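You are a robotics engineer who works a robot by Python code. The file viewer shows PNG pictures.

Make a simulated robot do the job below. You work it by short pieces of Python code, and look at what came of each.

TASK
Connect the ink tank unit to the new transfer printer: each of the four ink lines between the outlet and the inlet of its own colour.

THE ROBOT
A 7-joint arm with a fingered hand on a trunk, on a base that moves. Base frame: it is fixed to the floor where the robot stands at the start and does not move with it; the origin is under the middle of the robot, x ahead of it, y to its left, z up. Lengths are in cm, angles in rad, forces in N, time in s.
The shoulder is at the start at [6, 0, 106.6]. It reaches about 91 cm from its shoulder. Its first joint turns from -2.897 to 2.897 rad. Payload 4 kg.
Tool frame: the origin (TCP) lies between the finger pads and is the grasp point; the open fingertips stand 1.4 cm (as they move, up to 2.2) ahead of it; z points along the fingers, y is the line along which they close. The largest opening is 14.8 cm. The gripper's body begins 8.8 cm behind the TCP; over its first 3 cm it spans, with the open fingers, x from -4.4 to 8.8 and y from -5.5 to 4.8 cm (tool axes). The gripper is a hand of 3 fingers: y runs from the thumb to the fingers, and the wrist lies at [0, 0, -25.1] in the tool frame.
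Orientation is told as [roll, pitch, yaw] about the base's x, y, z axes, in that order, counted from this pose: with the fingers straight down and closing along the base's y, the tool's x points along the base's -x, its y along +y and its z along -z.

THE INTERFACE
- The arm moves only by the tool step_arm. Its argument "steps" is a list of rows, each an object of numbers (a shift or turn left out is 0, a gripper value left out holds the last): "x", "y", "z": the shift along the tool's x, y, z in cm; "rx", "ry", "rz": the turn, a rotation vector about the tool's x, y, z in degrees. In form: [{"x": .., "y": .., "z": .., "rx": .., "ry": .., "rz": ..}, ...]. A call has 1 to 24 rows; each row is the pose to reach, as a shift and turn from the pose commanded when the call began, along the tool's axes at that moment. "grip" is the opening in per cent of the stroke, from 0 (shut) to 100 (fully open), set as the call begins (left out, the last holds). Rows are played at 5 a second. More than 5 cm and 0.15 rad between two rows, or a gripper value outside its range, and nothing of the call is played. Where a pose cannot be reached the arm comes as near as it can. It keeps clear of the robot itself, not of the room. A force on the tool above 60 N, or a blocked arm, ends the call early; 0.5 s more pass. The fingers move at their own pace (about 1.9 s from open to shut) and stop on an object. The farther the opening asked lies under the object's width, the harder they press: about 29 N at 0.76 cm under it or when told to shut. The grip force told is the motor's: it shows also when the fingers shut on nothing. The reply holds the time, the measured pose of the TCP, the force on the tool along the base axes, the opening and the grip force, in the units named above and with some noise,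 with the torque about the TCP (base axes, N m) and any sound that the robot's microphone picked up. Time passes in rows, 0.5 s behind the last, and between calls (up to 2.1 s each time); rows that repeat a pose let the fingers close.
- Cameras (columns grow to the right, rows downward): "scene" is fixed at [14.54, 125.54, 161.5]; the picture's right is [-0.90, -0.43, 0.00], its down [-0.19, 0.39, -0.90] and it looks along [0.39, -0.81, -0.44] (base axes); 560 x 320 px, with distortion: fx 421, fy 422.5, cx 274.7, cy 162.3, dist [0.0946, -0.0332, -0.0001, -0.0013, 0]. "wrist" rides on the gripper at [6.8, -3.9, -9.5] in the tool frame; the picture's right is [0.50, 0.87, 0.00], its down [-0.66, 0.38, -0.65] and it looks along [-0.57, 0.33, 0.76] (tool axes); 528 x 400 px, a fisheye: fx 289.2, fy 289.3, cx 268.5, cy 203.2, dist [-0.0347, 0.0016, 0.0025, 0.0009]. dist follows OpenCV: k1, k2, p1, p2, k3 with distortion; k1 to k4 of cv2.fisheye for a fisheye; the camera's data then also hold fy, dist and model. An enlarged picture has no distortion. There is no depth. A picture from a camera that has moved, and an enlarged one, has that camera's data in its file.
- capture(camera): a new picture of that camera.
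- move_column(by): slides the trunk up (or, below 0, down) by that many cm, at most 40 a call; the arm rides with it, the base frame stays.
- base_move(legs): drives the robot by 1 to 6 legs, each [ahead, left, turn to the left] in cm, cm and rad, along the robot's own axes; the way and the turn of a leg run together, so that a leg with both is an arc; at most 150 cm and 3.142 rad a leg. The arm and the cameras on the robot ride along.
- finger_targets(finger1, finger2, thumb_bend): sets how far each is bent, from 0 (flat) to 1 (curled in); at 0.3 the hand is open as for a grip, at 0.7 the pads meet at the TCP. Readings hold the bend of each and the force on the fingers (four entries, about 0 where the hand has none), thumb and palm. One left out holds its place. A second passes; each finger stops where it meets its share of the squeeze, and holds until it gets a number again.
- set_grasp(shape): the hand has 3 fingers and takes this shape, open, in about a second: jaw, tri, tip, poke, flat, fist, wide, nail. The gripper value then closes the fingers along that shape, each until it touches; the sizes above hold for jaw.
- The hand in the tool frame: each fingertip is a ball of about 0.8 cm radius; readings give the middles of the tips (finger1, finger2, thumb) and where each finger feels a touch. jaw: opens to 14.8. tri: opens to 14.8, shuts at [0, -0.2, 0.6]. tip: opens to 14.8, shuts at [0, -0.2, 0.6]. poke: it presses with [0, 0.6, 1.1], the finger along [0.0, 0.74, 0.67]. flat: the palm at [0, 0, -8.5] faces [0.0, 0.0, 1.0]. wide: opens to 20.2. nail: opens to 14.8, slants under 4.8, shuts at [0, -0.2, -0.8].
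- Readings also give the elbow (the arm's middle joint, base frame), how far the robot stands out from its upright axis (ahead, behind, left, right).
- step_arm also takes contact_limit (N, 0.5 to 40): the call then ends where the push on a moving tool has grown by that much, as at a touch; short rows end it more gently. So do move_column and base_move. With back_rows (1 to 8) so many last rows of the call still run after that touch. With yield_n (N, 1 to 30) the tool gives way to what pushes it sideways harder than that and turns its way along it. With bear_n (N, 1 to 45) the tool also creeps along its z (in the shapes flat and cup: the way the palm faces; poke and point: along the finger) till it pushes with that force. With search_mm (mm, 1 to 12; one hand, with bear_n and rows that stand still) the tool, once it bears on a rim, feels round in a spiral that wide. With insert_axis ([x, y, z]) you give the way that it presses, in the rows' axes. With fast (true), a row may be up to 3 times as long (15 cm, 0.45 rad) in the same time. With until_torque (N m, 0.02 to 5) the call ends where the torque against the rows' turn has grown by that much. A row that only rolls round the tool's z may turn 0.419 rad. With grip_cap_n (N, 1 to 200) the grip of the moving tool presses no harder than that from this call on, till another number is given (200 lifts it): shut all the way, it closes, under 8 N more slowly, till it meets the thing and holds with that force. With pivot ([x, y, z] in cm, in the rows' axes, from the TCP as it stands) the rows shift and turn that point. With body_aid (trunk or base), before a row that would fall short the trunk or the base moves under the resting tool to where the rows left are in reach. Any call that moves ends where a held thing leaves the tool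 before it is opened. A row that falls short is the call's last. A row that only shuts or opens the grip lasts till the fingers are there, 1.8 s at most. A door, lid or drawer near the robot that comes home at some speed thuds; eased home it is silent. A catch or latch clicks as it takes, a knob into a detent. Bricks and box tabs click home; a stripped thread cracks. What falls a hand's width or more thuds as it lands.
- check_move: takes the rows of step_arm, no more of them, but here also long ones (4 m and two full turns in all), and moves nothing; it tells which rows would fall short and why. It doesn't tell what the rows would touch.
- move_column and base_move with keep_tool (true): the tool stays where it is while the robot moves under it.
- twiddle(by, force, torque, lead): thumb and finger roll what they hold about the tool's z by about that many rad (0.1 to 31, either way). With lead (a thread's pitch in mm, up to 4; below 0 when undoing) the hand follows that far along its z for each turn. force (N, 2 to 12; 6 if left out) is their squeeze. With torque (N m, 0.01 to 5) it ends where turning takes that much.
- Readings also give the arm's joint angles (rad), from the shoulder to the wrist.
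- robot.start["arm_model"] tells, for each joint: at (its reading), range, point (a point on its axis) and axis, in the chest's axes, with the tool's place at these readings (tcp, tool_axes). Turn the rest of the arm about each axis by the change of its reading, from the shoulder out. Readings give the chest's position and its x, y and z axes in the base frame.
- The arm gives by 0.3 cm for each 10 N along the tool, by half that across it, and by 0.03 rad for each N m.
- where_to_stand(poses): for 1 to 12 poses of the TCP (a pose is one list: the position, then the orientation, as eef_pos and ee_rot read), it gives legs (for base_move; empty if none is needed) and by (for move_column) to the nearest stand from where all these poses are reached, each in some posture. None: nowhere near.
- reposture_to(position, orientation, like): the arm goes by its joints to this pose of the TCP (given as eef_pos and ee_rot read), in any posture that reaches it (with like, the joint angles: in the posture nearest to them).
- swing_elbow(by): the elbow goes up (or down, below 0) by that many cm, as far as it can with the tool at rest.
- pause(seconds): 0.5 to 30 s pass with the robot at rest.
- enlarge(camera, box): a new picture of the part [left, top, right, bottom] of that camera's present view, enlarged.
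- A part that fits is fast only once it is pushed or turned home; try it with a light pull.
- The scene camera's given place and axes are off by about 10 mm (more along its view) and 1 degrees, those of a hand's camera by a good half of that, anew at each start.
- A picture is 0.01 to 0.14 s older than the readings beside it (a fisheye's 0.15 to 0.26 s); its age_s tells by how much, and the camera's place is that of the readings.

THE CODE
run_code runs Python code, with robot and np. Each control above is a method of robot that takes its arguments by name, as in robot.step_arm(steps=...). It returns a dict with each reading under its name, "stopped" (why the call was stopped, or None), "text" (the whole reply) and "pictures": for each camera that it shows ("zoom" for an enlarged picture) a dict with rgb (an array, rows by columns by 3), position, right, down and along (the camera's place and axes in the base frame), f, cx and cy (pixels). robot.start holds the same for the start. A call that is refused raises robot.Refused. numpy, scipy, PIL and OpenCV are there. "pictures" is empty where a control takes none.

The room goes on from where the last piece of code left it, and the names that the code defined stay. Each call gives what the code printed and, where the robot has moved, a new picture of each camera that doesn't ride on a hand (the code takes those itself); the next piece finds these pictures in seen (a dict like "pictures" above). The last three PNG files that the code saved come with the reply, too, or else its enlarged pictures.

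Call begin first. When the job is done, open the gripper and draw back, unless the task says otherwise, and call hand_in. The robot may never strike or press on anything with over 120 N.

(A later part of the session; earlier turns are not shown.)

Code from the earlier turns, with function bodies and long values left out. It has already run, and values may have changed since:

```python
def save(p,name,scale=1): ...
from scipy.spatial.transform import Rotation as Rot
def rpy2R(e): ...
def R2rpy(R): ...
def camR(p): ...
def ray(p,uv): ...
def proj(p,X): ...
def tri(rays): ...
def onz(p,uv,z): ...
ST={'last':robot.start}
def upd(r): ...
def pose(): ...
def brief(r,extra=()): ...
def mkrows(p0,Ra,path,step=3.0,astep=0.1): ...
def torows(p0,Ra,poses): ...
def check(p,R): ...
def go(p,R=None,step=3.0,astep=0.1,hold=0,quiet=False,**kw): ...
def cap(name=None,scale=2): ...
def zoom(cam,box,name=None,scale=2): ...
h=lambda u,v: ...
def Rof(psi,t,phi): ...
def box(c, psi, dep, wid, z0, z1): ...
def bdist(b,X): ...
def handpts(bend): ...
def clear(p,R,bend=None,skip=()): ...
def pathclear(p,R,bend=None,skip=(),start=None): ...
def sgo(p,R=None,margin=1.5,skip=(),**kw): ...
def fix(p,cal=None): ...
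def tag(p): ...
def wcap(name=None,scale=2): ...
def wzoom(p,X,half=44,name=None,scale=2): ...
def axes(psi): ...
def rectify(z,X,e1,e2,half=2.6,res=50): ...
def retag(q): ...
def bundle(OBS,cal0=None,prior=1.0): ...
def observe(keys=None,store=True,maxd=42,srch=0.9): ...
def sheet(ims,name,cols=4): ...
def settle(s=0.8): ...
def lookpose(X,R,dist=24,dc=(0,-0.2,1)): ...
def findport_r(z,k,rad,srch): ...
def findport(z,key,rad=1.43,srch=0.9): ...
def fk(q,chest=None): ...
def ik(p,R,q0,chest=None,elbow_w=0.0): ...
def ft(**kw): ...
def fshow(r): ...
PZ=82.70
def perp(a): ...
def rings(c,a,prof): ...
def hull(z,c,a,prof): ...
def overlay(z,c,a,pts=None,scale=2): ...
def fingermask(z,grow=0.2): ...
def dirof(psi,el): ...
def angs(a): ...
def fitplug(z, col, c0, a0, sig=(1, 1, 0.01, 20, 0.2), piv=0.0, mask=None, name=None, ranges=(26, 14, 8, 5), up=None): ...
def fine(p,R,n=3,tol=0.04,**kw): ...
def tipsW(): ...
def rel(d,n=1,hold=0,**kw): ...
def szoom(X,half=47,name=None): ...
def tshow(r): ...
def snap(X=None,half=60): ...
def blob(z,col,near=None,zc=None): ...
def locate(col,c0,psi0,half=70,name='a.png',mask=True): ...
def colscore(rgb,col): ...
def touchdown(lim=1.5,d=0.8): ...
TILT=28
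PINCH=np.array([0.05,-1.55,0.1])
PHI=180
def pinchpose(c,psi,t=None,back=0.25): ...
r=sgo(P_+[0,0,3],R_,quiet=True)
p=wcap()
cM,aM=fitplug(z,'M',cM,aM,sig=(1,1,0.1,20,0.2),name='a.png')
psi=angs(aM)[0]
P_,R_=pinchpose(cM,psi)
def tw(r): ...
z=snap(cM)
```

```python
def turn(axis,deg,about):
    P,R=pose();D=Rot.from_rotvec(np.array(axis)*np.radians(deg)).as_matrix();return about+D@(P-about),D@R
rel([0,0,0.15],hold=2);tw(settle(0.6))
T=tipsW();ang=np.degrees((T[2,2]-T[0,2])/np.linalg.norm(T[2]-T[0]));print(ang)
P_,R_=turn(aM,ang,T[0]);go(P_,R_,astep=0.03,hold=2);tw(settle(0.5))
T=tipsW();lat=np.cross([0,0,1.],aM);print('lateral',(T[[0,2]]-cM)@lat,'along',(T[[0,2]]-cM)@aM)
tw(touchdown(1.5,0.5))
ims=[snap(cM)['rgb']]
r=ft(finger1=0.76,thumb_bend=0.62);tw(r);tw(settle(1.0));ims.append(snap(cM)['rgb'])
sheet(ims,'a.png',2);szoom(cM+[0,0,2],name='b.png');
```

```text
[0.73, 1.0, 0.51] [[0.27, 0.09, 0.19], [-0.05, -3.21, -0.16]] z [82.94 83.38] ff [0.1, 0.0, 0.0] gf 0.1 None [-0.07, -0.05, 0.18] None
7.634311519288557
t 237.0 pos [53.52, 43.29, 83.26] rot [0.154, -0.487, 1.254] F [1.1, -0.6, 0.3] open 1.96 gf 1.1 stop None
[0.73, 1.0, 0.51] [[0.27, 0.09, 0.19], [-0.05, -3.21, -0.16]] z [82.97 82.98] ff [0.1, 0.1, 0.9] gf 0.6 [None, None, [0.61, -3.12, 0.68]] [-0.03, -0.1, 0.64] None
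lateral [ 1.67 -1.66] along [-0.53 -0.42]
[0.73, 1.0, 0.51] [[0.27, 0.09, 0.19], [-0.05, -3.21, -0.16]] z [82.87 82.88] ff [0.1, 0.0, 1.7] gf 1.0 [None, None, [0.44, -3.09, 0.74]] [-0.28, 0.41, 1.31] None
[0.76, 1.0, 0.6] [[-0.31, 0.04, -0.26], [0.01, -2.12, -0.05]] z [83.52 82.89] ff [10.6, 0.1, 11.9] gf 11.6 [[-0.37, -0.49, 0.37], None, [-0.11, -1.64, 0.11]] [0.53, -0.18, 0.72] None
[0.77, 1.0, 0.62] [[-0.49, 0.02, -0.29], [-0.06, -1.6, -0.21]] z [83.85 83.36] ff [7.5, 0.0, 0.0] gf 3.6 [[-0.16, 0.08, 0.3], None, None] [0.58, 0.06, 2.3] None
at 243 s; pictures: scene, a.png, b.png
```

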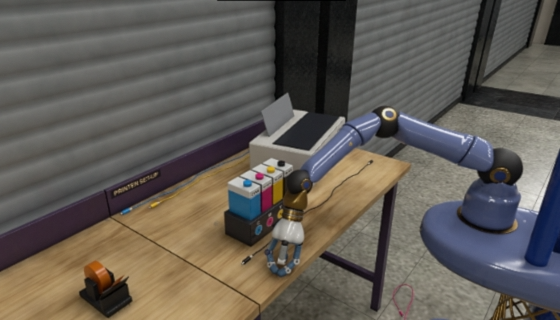

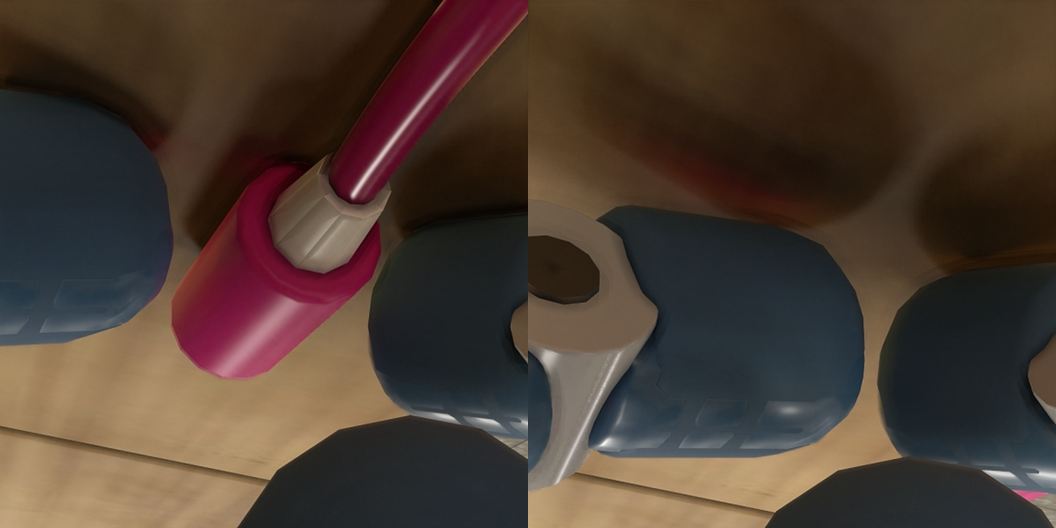

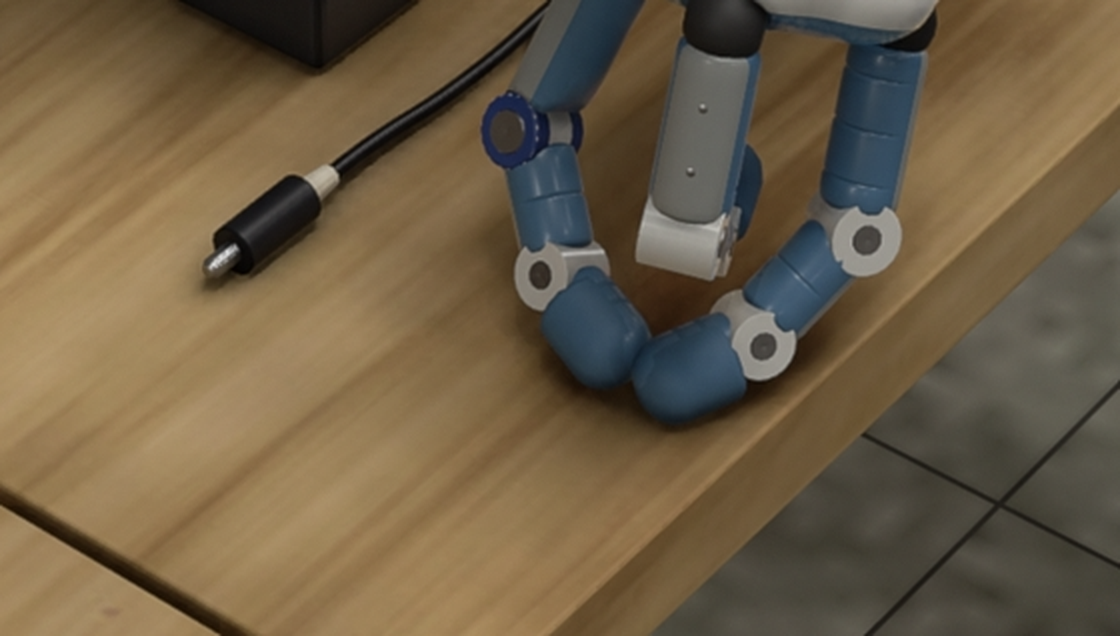

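```python
print(ST['last']['text'])
r=rel([0,0,8],n=4);print(r['text'].split('\n')[-3:])
upd(robot.set_grasp(shape='tip'))
r=go([42,30,102],Rof(20,0,90));settle()
print(r['joint angles'])
wcap('w.png');zoom('scene',[330,240,470,320],'b.png');
```

```text
time_s: 241.5
eef_pos: [53.67, 43.3, 83.36]
ee_rot: [0.153, -0.487, 1.252]
ft_force: [2.3, 0.5, 7.2]
mean force: [0.58, 0.06, 2.3]
torque: [-0.02, 0.02, 0.01]
opening: 0.12
gripper_force: 3.6
shape: fingers
bend: [0.77, 1.0, 0.62]
finger forces: [7.5, 0.0, 0.0, 0.0, 0.0, 0.0]
fingertips: [[-0.49, 0.02, -0.29], [1.83, -1.02, -4.65], [-0.06, -1.6, -0.21]]
touch: [[-0.16, 0.08, 0.3], -, -]
joint angles: [-0.061, 1.201, 0.979, 1.304, 2.459, -0.71, 1.206]
elbow: [37.8, 5.01, 116.69]
trunk travel left (down, up): [-49.9, 9.1]
robot x, y, heading: [-0.1, -0.13, 0.004]
stands out: [60.2, 28.5, 45.4, 26.1]
chest position: [0.01, -0.0, 106.48]
chest axes: [[1.0, -0.0001, 0.0002], [0.0001, 1.0, 0.0002], [-0.0002, -0.0002, 1.0]]
['stands out: [60.1, 28.5, 45.5, 26.1]', 'chest position: [0.05, 0.05, 106.46]', 'chest axes: [[1.0, 0.0, -0.0003], [0.0, 1.0, -0.0003], [0.0003, 0.0003, 1.0]]']
Traceback (most recent call last):
  File "code30", line 5, in <module>
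    r=go([42,30,102],Rof(20,0,90));settle()
  File "code4", line 38, in go
    r=upd(robot.step_arm(steps=torows(p0,Ra,ch),**kw))
          ~~~~~~~~~~~~~~^^^^^^^^^^^^^^^^^^^^^^^^^^^^^
Refused: row 1 steps farther than a row can; nothing moved
at 250 s; pictures: scene
```

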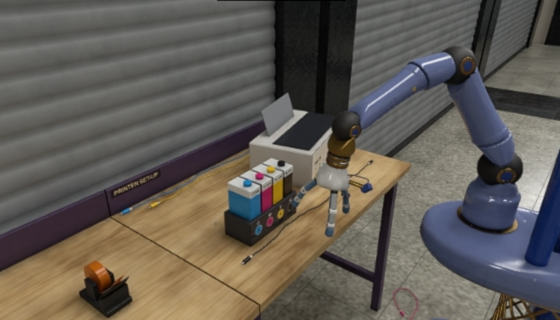

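```python
print(ST['last']['text'])
def go(p,R=None,step=3.0,astep=0.1,hold=0,quiet=False,**kw):
    p=np.array(p,float)
    if R is None: R=pose()[1]
    for it in range(8):
        p0,Ra=pose();poses=mkrows(p0,Ra,[(p,R)],step,astep);poses+=[poses[-1]]*hold
        ch=poses[:24];r=upd(robot.step_arm(steps=torows(p0,Ra,ch),**kw))
        P,Q=pose();err=np.linalg.norm(P-ch[-1][0]),Rot.from_matrix(Q.T@ch[-1][1]).magnitude()
        if r['stopped'] or len(poses)<=24 or err[0]>1.0 or err[1]>0.05: break
    r['short']=(err[0]>1.0 or err[1]>0.05)
    if r['short'] and not r['stopped']: print('SHORT',np.round(err,2),r['text'].split('\n')[-1],r['joint angles'])
    if not quiet or r['stopped']: brief(r)
    return r
settle();wcap('w.png');zoom('scene',[330,240,470,320],'b.png');
```

```text
time_s: 250.0
eef_pos: [45.27, 33.89, 99.18]
ee_rot: [0.172, -0.072, -0.522]
ft_force: [-0.7, -0.1, -0.9]
torque: [-0.01, 0.02, 0.01]
opening: 14.8
gripper_force: 0.1
shape: tip
bend: [0.3, 0.3, 0.3]
finger forces: [0.0, 0.0, 0.0, 0.0, 0.0, 0.0]
fingertips: [[7.09, 4.06, 0.58], [-7.09, 4.07, 0.62], [-0.02, -8.19, 0.58]]
joint angles: [-0.353, 0.454, 0.48, 1.644, 2.859, -0.922, 3.011]
elbow: [21.78, 7.87, 135.29]
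out of reach, approached as far as the arm can: row 19 (row 19: joint 5, 7 at its end (1 is at the shoulder); short by 0.4 cm and 0.052 rad)
joints allow a turn about the tool's z of: [0.0, -6.283]
trunk travel left (down, up): [-49.9, 9.1]
robot x, y, heading: [-0.1, -0.13, 0.004]
stands out: [54.5, 28.5, 42.2, 26.1]
chest position: [0.02, 0.06, 106.5]
chest axes: [[1.0, 0.0, 0.0], [0.0, 1.0, -0.0004], [0.0, 0.0004, 1.0]]
at 251 s; pictures: scene, w.png, b.png
```

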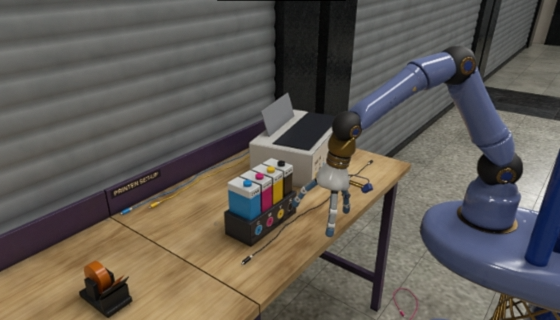

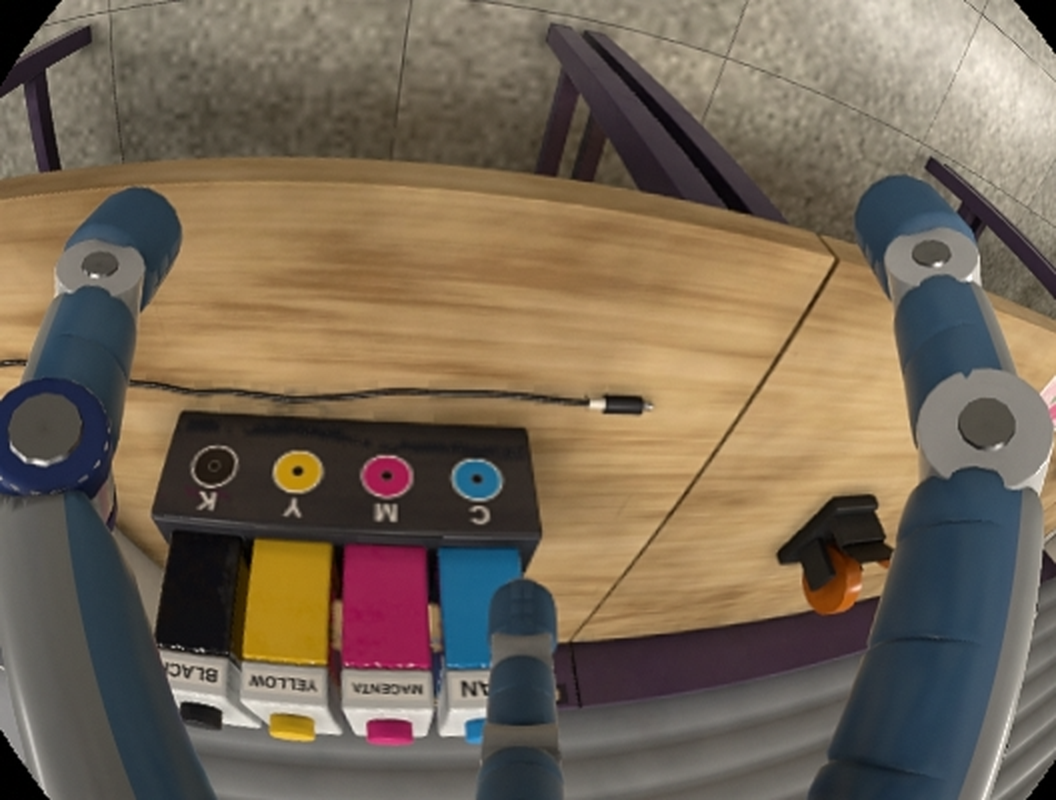

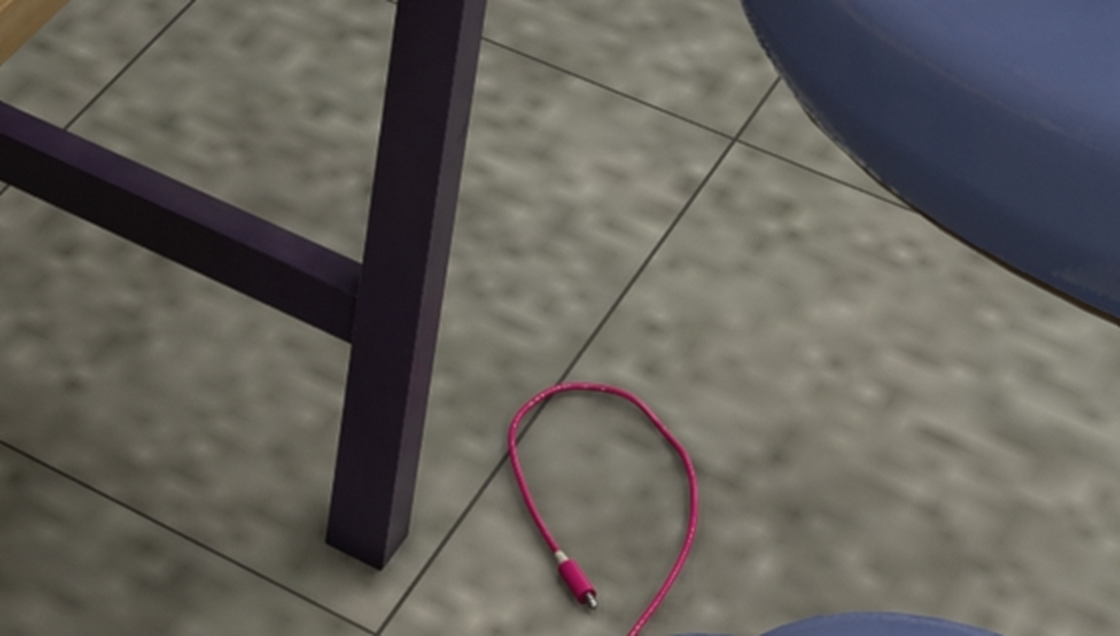

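```python
r=go([42,25,112],Rof(60,0,90))
q,e,pts=ik(np.array([36,-5,112.]),rpy2R([0,0,-1.5]),np.array([0,0,0,1.7,0,1.4,0]));print(q,e)
r=upd(robot.reposture_to(position=[36,-5,112],orientation=[0,0,-1.5],like=[float(x) for x in q]));brief(r,['joint angles','elbow'])
r=go([22,-42,104],rpy2R([0,0.45,-0.9]));brief(r,['joint angles','elbow']);settle()
F1=wcap('w.png');z=wzoom(F1,[25,-40,0],80,'a.png')
```

```text
t 252.4 pos [42.13, 24.98, 111.78] rot [-0.001, 0.001, -0.527] F [-0.1, -0.3, -0.2] open 14.8 gf 0.2 stop None
[ 0.05 -0.17 -0.1   1.95 -0.02  1.36 -0.22] 1.9880541062430444e-05
t 256.7 pos [35.96, -5.08, 112.13] rot [0.004, 0.002, -1.498] F [0.4, 0.0, -0.4] open 14.8 gf 0.0 stop None ('joint angles', [0.017, -0.173, -0.131, 1.948, -0.021, 1.361, -0.215]) ('elbow', [3.51, -0.17, 140.36])
t 260.0 pos [21.94, -41.87, 104.03] rot [-0.002, 0.451, -0.906] F [-0.1, -0.3, 0.0] open 14.8 gf 0.1 stop None
t 260.0 pos [21.94, -41.87, 104.03] rot [-0.002, 0.451, -0.906] F [-0.1, -0.3, 0.0] open 14.8 gf 0.1 stop None ('joint angles', [0.84, 0.703, -0.559, 1.171, 0.162, 1.766, -2.025]) ('elbow', [20.73, -19.22, 130.05])
at 261 s; pictures: scene, w.png, a.png
```

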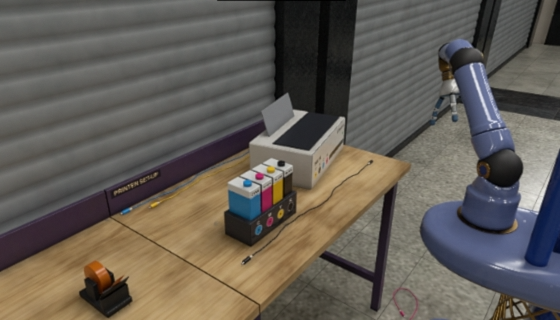

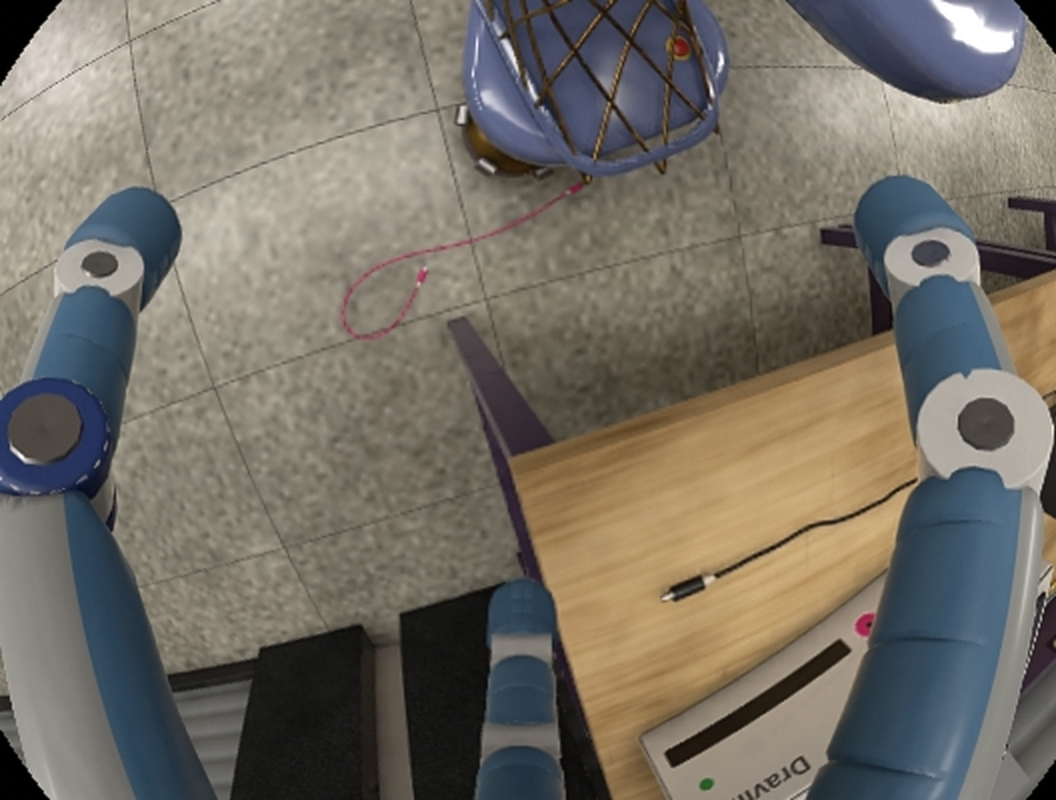

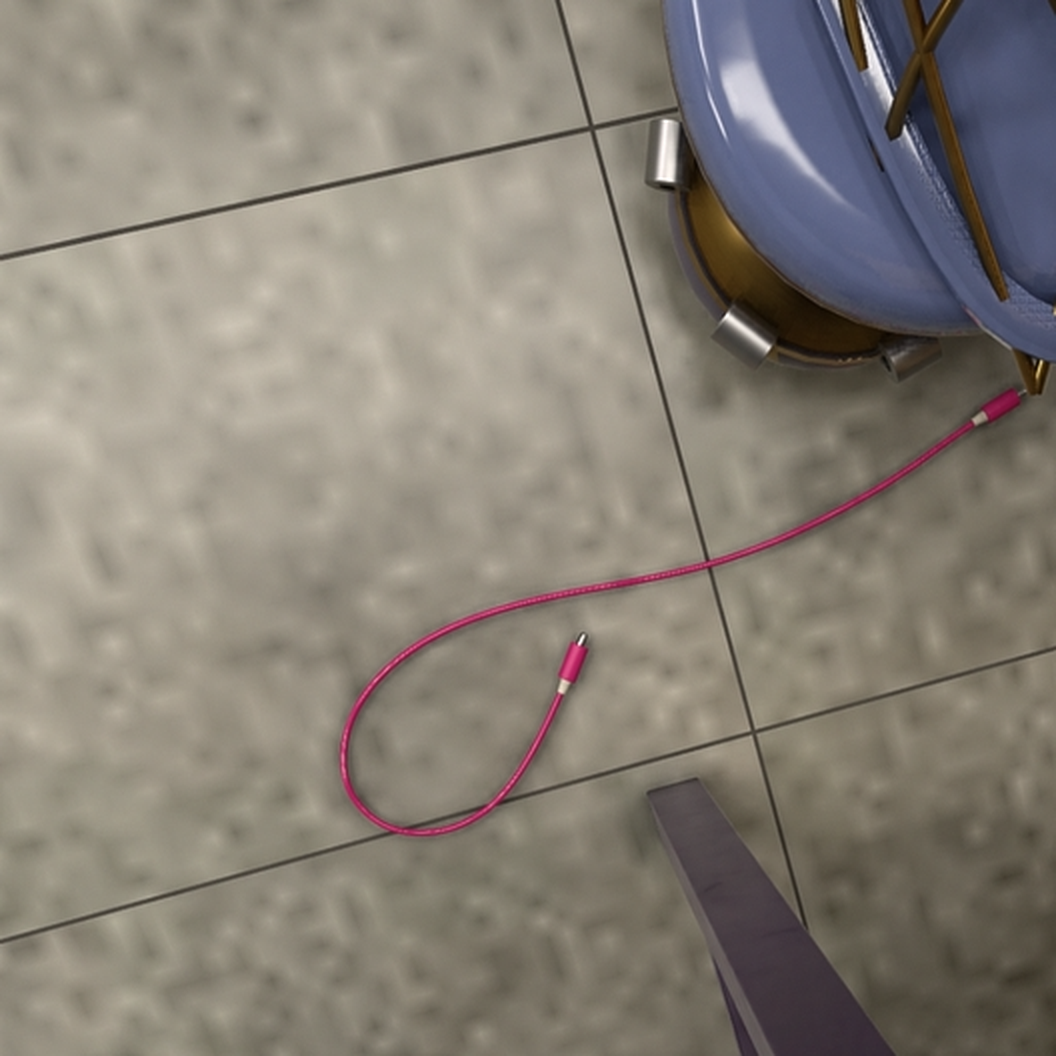

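```python
print('floor plugs',onz(z,h(1000,406),0.65),onz(z,h(573,662),0.65))
TF1=np.array([0.25,0.1,0.2]);TTH=np.array([0,-2.75,-0.12]);PINCH=(TF1+TTH)/2
def handframe(t):
    l=TF1-TTH;l=l/np.linalg.norm(l);t=np.radians(t)
    f=np.array([-np.cos(t),0,np.sin(t)]);f-=l*(f@l);f/=np.linalg.norm(f)
    return np.array([f,l,np.cross(f,l)]).T
def pinchpose(c,psi,t=None,back=0.2,side=0.0):
    n,l,up=axes(psi);R=np.array([n,l,up]).T@handframe(TILT if t is None else t).T
    return c-back*n+side*l-R@PINCH,R
def prep():
    upd(robot.set_grasp(shape='tip'));P,R=pose();upd(robot.step_arm(steps=[{}]*5,grip=40))
    ft(finger2=1.0);settle(0.6);ft(finger1=0.73,thumb_bend=0.47);return settle(0.8)
cK=np.array([49.6,-36.3,PZ])
r=go([44,-34,104],Rof(-107,0,180));fshow(prep())
P_,R_=pinchpose(cK,-107)
r=sgo(lookpose(cK,Rof(-107,0,180),20,dc=(0,-0.35,1)),Rof(-107,0,180));r=settle();print(r['joint angles'])
cK,aK=locate('K',cK,-107,half=50,mask=False)
```

```text
floor plugs [25.02 -7.55  0.65] [ 27.54 -42.96   0.65]
t 263.4 pos [44.08, -34.01, 103.82] rot [0.0, 0.002, -1.863] F [-0.8, 0.4, 0.2] open 14.8 gf 0.1 stop None
[0.73, 1.0, 0.41] [[0.21, 0.22, 0.14], [1.83, -1.05, -4.55], [-0.08, -4.06, 0.11]] [0.1, 0.0, 0.0, 0.1, 0.0, 0.0] open 2.69 gf 0.2
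t 272.4 pos [49.0, -36.51, 92.93] rot [-0.008, -0.006, -1.871] F [-0.9, 0.6, -0.5] open 2.69 gf 0.0 stop None
[0.347, 0.834, -0.621, 1.258, 0.473, 1.194, -0.684]
fit [ 49.43 -35.77  82.7 ] [-101.34    0.  ] dx [-0.11  0.12 -0.    1.97  0.  ] n 49 med 0.31
at 273 s; pictures: scene, a.png
```

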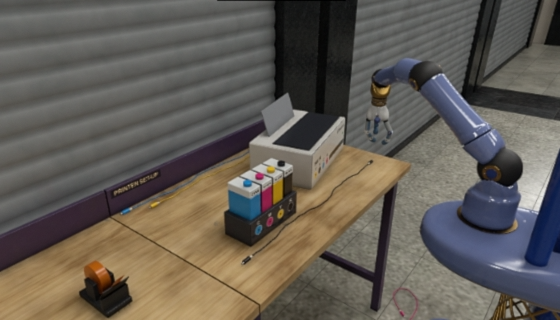

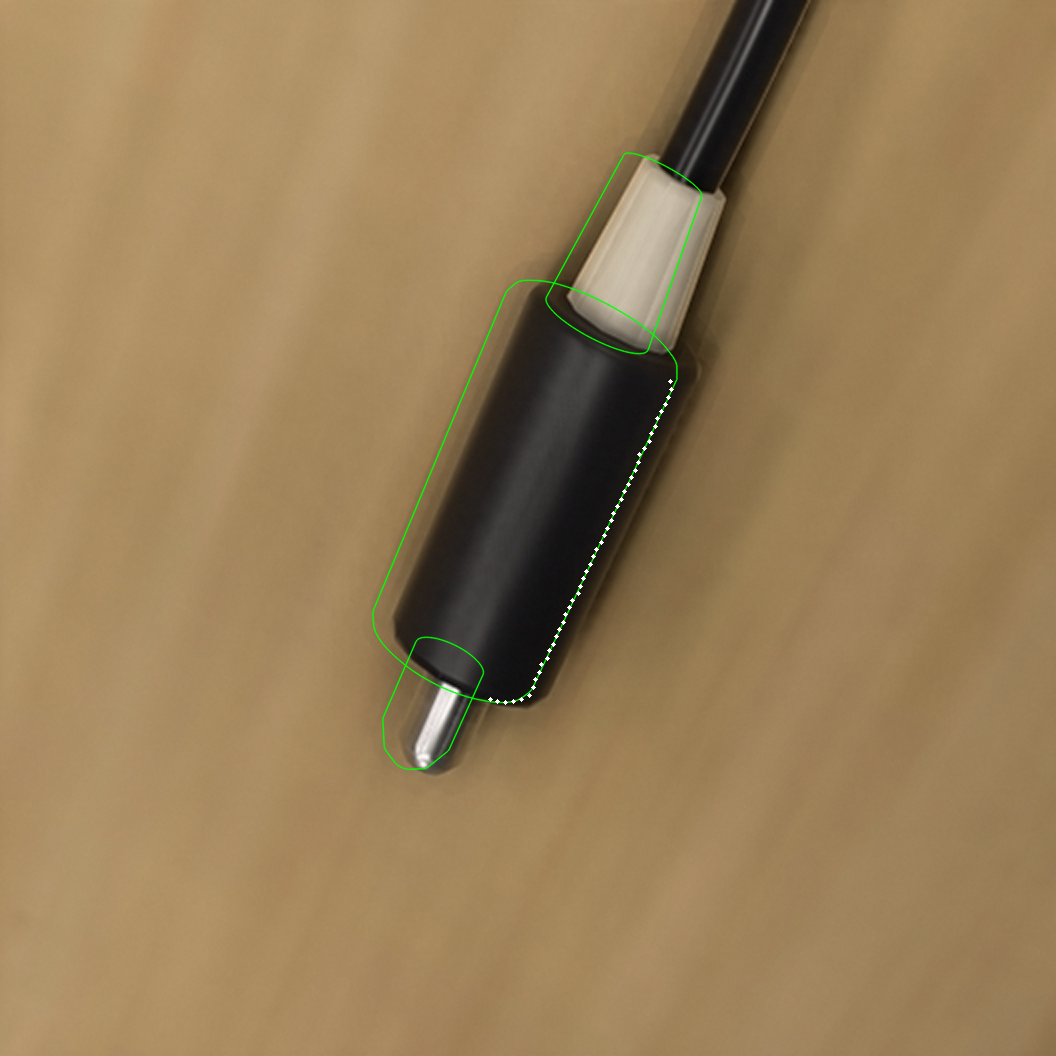

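```python
_cs=colscore
def colscore(rgb,col):
    if col!='K': return _cs(rgb,col)
    f=np.asarray(rgb).astype(float);L=f.mean(2);med=np.percentile(f[...,0],70)*0.8
    dark=(0.55*med-L)/(0.15*med)
    neutral=((f[...,2]-f[...,0])/(f.sum(2)+30)+0.075)/0.05-np.maximum(0,L-120)/20
    notblue=(0.1-(f[...,2]-f[...,0])/(f.sum(2)+30))/0.04
    return np.clip(np.minimum(np.maximum(dark,neutral),notblue),-1,1)
cK,aK=locate('K',cK,-104,half=50,mask=False,name='v0.png')
psi=angs(aK)[0];P_,R_=pinchpose(cK,psi,side=-0.25);print(clear(P_,R_))
r=sgo(P_+[0,0,4],R_,quiet=True);fine(P_+[0,0,1.8],R_)
p=wcap();z=wzoom(p,cK,60);c2,a2=fitplug(z,'K',cK,aK,sig=(1,1,0.1,20,0.2),name='a.png',ranges=(14,8,5))
tw(ST['last']);T=tipsW();lat=np.cross([0,0,1.],aK);print('lateral',(T[[0,2]]-cK)@lat,'along',(T[[0,2]]-cK)@aK)
```

```text
fit [ 49.6  -35.78  82.7 ] [-102.72   -0.  ] dx [-0.01  0.01  0.    1.13 -0.  ] n 102 med 2.25
(-1.35, 'table', 17)
fit [ 49.43 -36.    82.59] [-101.08    0.02] dx [ 0.26  0.12 -0.11 -1.64  0.03] n 109 med 1.03
[0.73, 1.0, 0.41] [[0.12, 0.18, 0.25], [-0.08, -4.06, 0.11]] z [84.46 84.1 ] ff [0.0, 0.0, 0.0] gf 0.1 None [-0.14, 0.0, 0.37] None
lateral [ 1.24 -2.99] along [0.06 0.04]
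at 277 s; pictures: scene, v0.png, a.png
```

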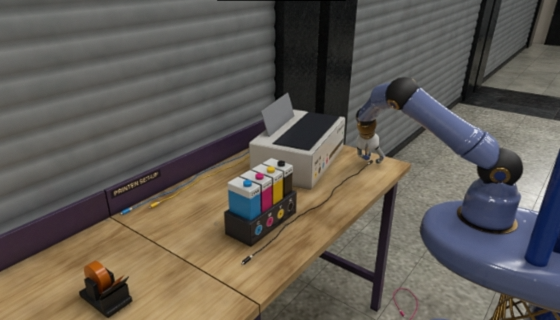

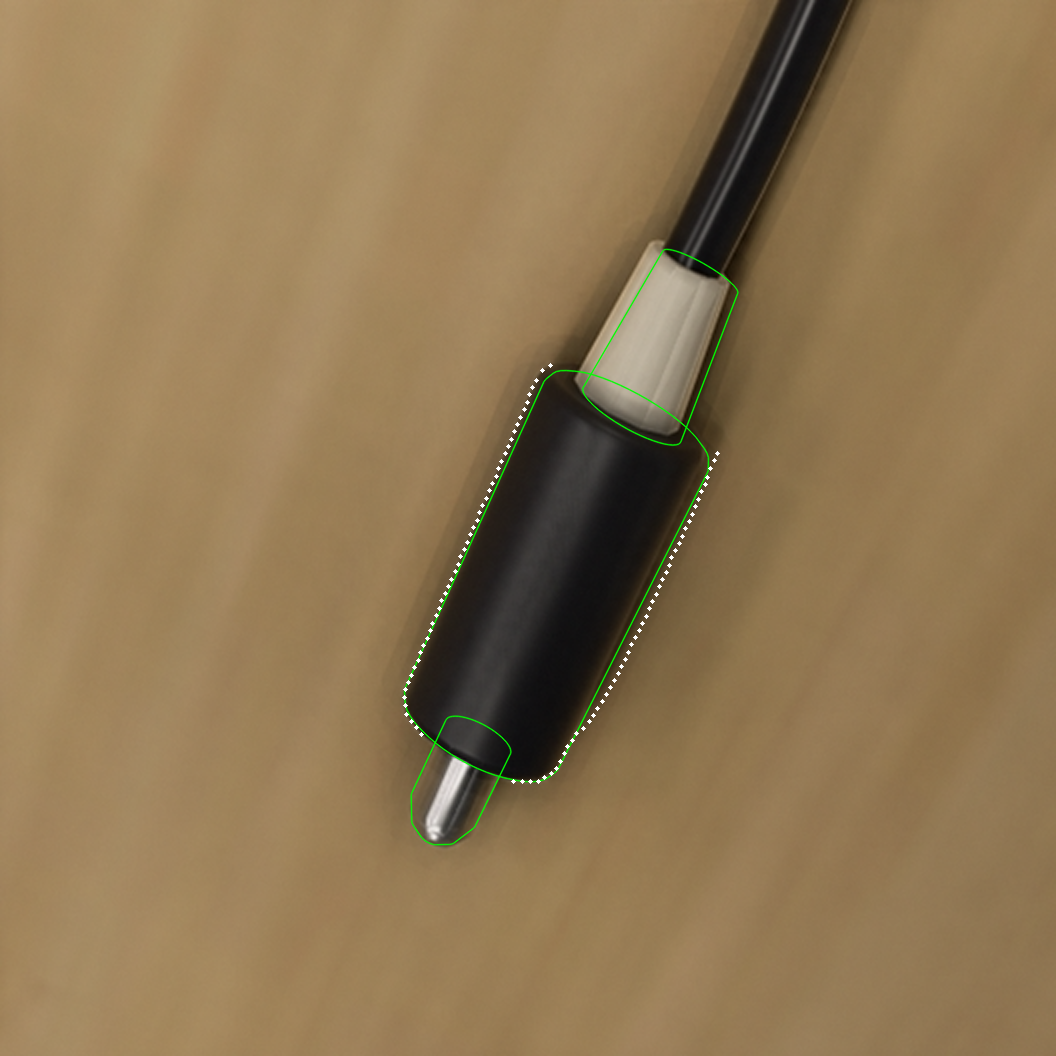

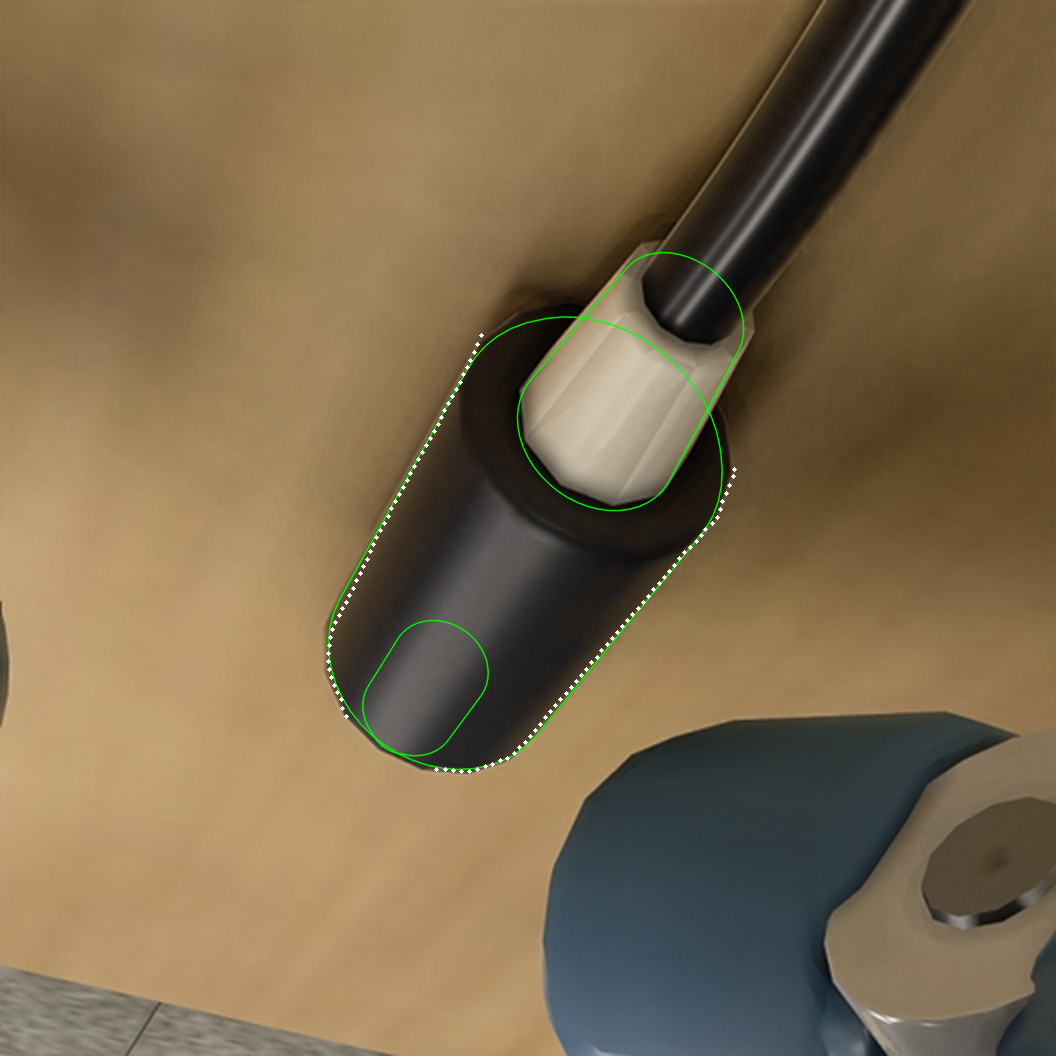

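```python
cK=(cK+c2)/2;cK[2]=PZ;aK=dirof(-102.3,0);lat=np.cross([0,0,1.],aK)
ft(thumb_bend=0.51);tw(settle(0.6))
def place_f1(c,a,dz,side=1.65,back=0.25):
    lat=np.cross([0,0,1.],a);T=tipsW();P,R=pose()
    tgt=c+side*lat-back*a;tgt[2]=c[2]+0.15+dz
    return fine(P+tgt-T[0],R)
place_f1(cK,aK,1.2);place_f1(cK,aK,0.4);tw(settle(0.5))
upd(robot.step_arm(steps=[{}],grip_cap_n=4.0))
tw(touchdown(1.5,0.7));T=tipsW();print('lateral',(T[[0,2]]-cK)@lat,'along',(T[[0,2]]-cK)@aK)
ims=[snap(cK)['rgb']]
for tb in [0.535,0.555,0.57]:
    r=ft(thumb_bend=tb);tw(r);r=settle(0.6);tw(r);ims.append(snap(cK)['rgb'])
    if r['finger forces'][4]>2.5:break
sheet(ims,'a.png',2);szoom(cK+[0,0,2],name='b.png');
```

```text
[0.73, 1.0, 0.41] [[0.12, 0.18, 0.25], [0.0, -3.43, 0.09]] z [84.46 84.17] ff [0.1, 0.0, 0.1] gf 0.0 None [-0.26, 0.07, 0.05] None
[0.73, 1.0, 0.49] [[0.12, 0.18, 0.25], [0.03, -3.42, -0.2]] z [83.16 83.11] ff [0.0, 0.0, 0.1] gf 0.1 None [-0.12, 0.25, -0.12] None
[0.73, 1.0, 0.47] [[0.12, 0.18, 0.25], [-0.03, -3.49, -0.39]] z [83.01 83.14] ff [0.0, 0.0, 0.1] gf 0.1 None [0.07, -0.17, 0.1] None
lateral [ 1.59 -2.12] along [-0.25 -0.56]
[0.73, 1.0, 0.53] [[0.12, 0.18, 0.25], [-0.05, -2.73, -0.44]] z [83.02 83.31] ff [0.0, 0.1, 0.1] gf 0.1 None [0.16, 0.17, 0.08] None
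[0.73, 1.0, 0.53] [[0.12, 0.18, 0.25], [-0.05, -2.73, -0.44]] z [83.02 83.31] ff [0.0, 0.1, 0.1] gf 0.0 None [0.07, -0.09, -0.39] None
[0.73, 1.0, 0.56] [[0.12, 0.18, 0.25], [0.12, -2.44, -0.4]] z [83.02 83.23] ff [0.2, 0.0, 0.2] gf 0.2 None [-0.05, 0.03, 0.08] None
[0.73, 1.0, 0.56] [[0.12, 0.18, 0.25], [0.12, -2.44, -0.4]] z [83.02 83.23] ff [0.2, 0.0, 0.2] gf 0.2 None [-0.23, -0.05, 0.27] None
[0.73, 1.0, 0.56] [[0.12, 0.18, 0.25], [0.12, -2.44, -0.4]] z [83.02 83.23] ff [0.1, 0.1, 0.2] gf 0.5 None [-0.11, 0.11, 0.2] None
[0.73, 1.0, 0.56] [[0.12, 0.18, 0.25], [0.12, -2.44, -0.4]] z [83.02 83.23] ff [0.1, 0.1, 0.0] gf 0.1 None [-0.07, -0.32, 0.1] None
at 290 s; pictures: scene, a.png, b.png
```

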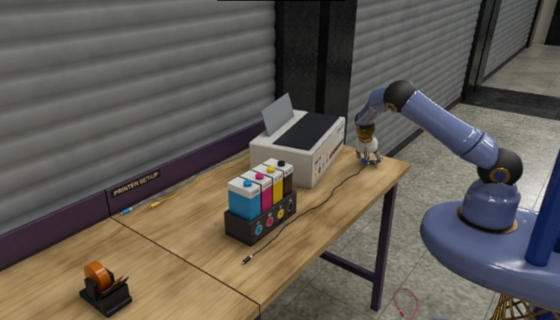

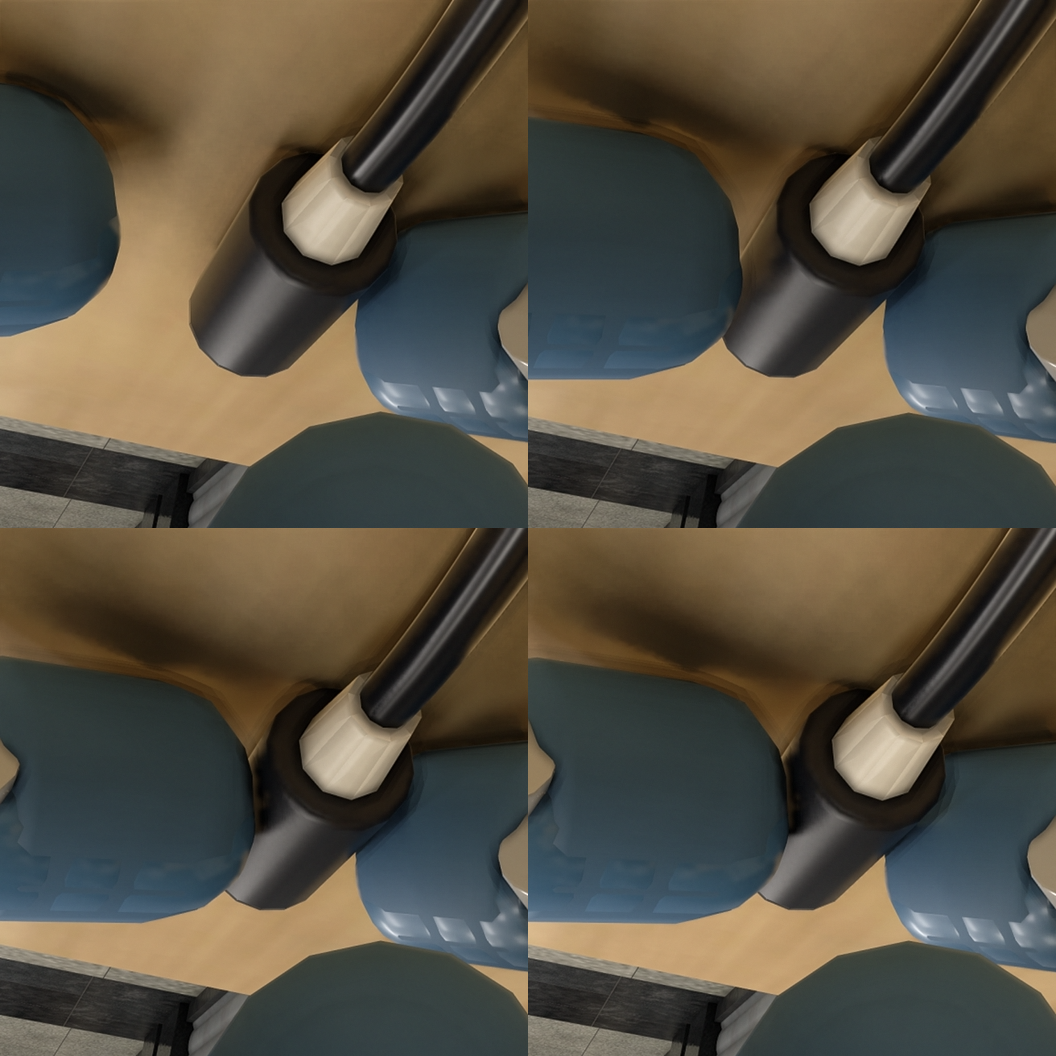

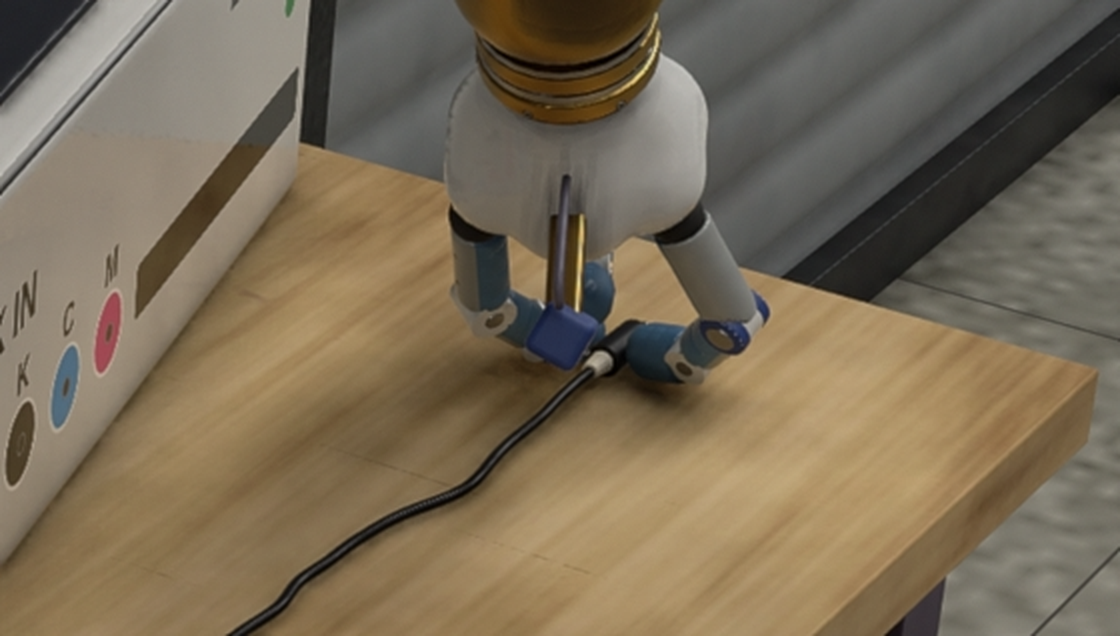

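```python
ft(thumb_bend=0.48);tw(settle(0.5));rel([0,0,0.6],n=2,hold=2);tw(settle(0.5))
ft(thumb_bend=0.45);tw(settle(0.5));ft(thumb_bend=0.50);tw(settle(0.5));ft(thumb_bend=0.52);tw(settle(0.5))
for i in range(3): tw(upd(robot.step_arm(steps=[{}]*3)))
```

```text
[0.73, 1.0, 0.48] [[0.12, 0.18, 0.25], [0.01, -3.61, -0.26]] z [83.02 83.  ] ff [0.1, 0.0, 0.0] gf 0.0 None [0.64, 0.25, -0.13] None
[0.73, 1.0, 0.48] [[0.12, 0.18, 0.25], [0.01, -3.61, -0.26]] z [83.58 83.56] ff [0.0, 0.1, 0.0] gf 0.0 None [-0.21, -0.21, 0.22] None
[0.73, 1.0, 0.44] [[0.12, 0.18, 0.25], [-0.03, -4.13, -0.28]] z [83.57 83.52] ff [0.0, 0.0, 0.0] gf 0.1 None [0.07, 0.22, -0.14] None
[0.73, 1.0, 0.51] [[0.12, 0.18, 0.25], [0.01, -3.41, -0.19]] z [83.57 83.52] ff [0.0, 0.0, 0.0] gf 0.1 None [0.31, 0.19, -0.06] None
[0.73, 1.0, 0.53] [[0.12, 0.18, 0.25], [-0.03, -3.14, -0.21]] z [83.57 83.59] ff [0.1, 0.1, 0.0] gf 0.1 None [0.31, -0.07, 0.18] None
[0.73, 1.0, 0.53] [[0.12, 0.18, 0.25], [-0.03, -3.14, -0.21]] z [83.57 83.59] ff [0.0, 0.1, 0.1] gf 0.2 None [0.16, -0.17, -0.01] None
[0.73, 1.0, 0.53] [[0.12, 0.18, 0.25], [-0.03, -3.14, -0.21]] z [83.57 83.59] ff [0.0, 0.1, 0.0] gf 0.1 None [0.12, 0.1, 0.23] None
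[0.73, 1.0, 0.53] [[0.12, 0.18, 0.25], [-0.03, -3.14, -0.21]] z [83.57 83.59] ff [0.0, 0.0, 0.1] gf 0.1 None [0.24, 0.0, -0.02] None
at 300 s; pictures: scene
```

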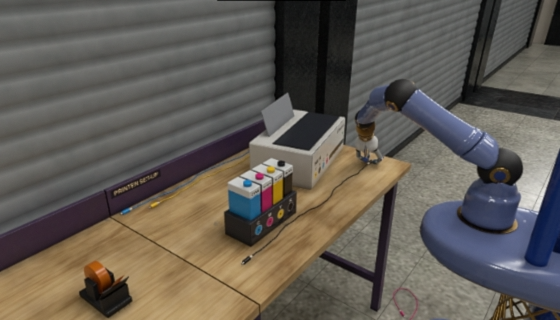

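```python
def touchdown(lim=1.5,d=0.8):
    r=rel([0,0,-d],n=max(2,int(d/0.05)),contact_limit=lim);print('  touchdown:',r['stopped'] and r['stopped'][:40],r['ft_force']);return settle(0.5)
p=wcap();z=wzoom(p,cK,60);c2,a2=fitplug(z,'K',cK,aK,sig=(1,1,0.02,20,0.2),mask=fingermask(z,0.05),name='v0.png',ranges=(20,14,8,5))
T=tipsW();print('lateral',(T[[0,2]]-c2)@lat,'along',(T[[0,2]]-c2)@aK)
tw(touchdown(2.0,1.0))
ims=[snap(cK)['rgb']]
for tb in [0.56,0.59,0.62]:
    r=ft(thumb_bend=tb);tw(r);r=settle(1.0);tw(r);ims.append(snap(cK)['rgb'])
    if r['finger forces'][4]>2.5:break
sheet(ims,'a.png',2);szoom(cK+[0,0,2],name='b.png');
```

```text
fit [ 49.59 -35.96  82.71] [-102.39    0.05] dx [ 0.05 -0.09  0.01  0.09  0.05] n 81 med 1.09
lateral [ 1.65 -1.7 ] along [-0.46 -0.67]
  touchdown: stopped in row 17: the force on the tool [-0.5, 0.7, 0.8]
[0.73, 1.0, 0.53] [[0.12, 0.18, 0.25], [0.01, -3.01, -0.32]] z [82.95 83.07] ff [0.1, 0.1, 0.0] gf 0.0 None [0.24, -0.25, -0.36] None
[0.73, 1.0, 0.56] [[0.28, 0.22, 0.21], [0.01, -2.26, -0.39]] z [82.93 83.24] ff [1.2, 0.1, 0.6] gf 0.8 [[0.38, -0.36, 0.59], None, [0.19, -1.77, -0.06]] [0.04, -0.08, -0.04] None
[0.73, 1.0, 0.57] [[0.28, 0.27, 0.2], [-0.05, -2.09, -0.53]] z [82.93 83.4 ] ff [0.4, 0.1, 0.5] gf 0.3 [[0.21, -0.39, 0.16], None, [0.24, -1.69, -0.04]] [-0.33, -0.1, 0.29] None
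[0.72, 1.0, 0.59] [[0.2, 0.23, 0.28], [0.07, -1.93, -0.44]] z [82.95 83.35] ff [3.1, 0.1, 3.7] gf 3.1 [[0.2, -0.31, 0.36], None, [0.42, -1.51, 0.27]] [-0.08, -0.05, 0.59] None
[0.72, 1.0, 0.59] [[0.2, 0.23, 0.28], [0.07, -1.93, -0.44]] z [82.95 83.35] ff [3.1, 0.1, 3.7] gf 3.4 [[0.17, -0.26, 0.3], None, [0.44, -1.48, 0.25]] [-0.64, 0.32, 1.12] None
at 308 s; pictures: scene, v0.png, a.png, b.png
```

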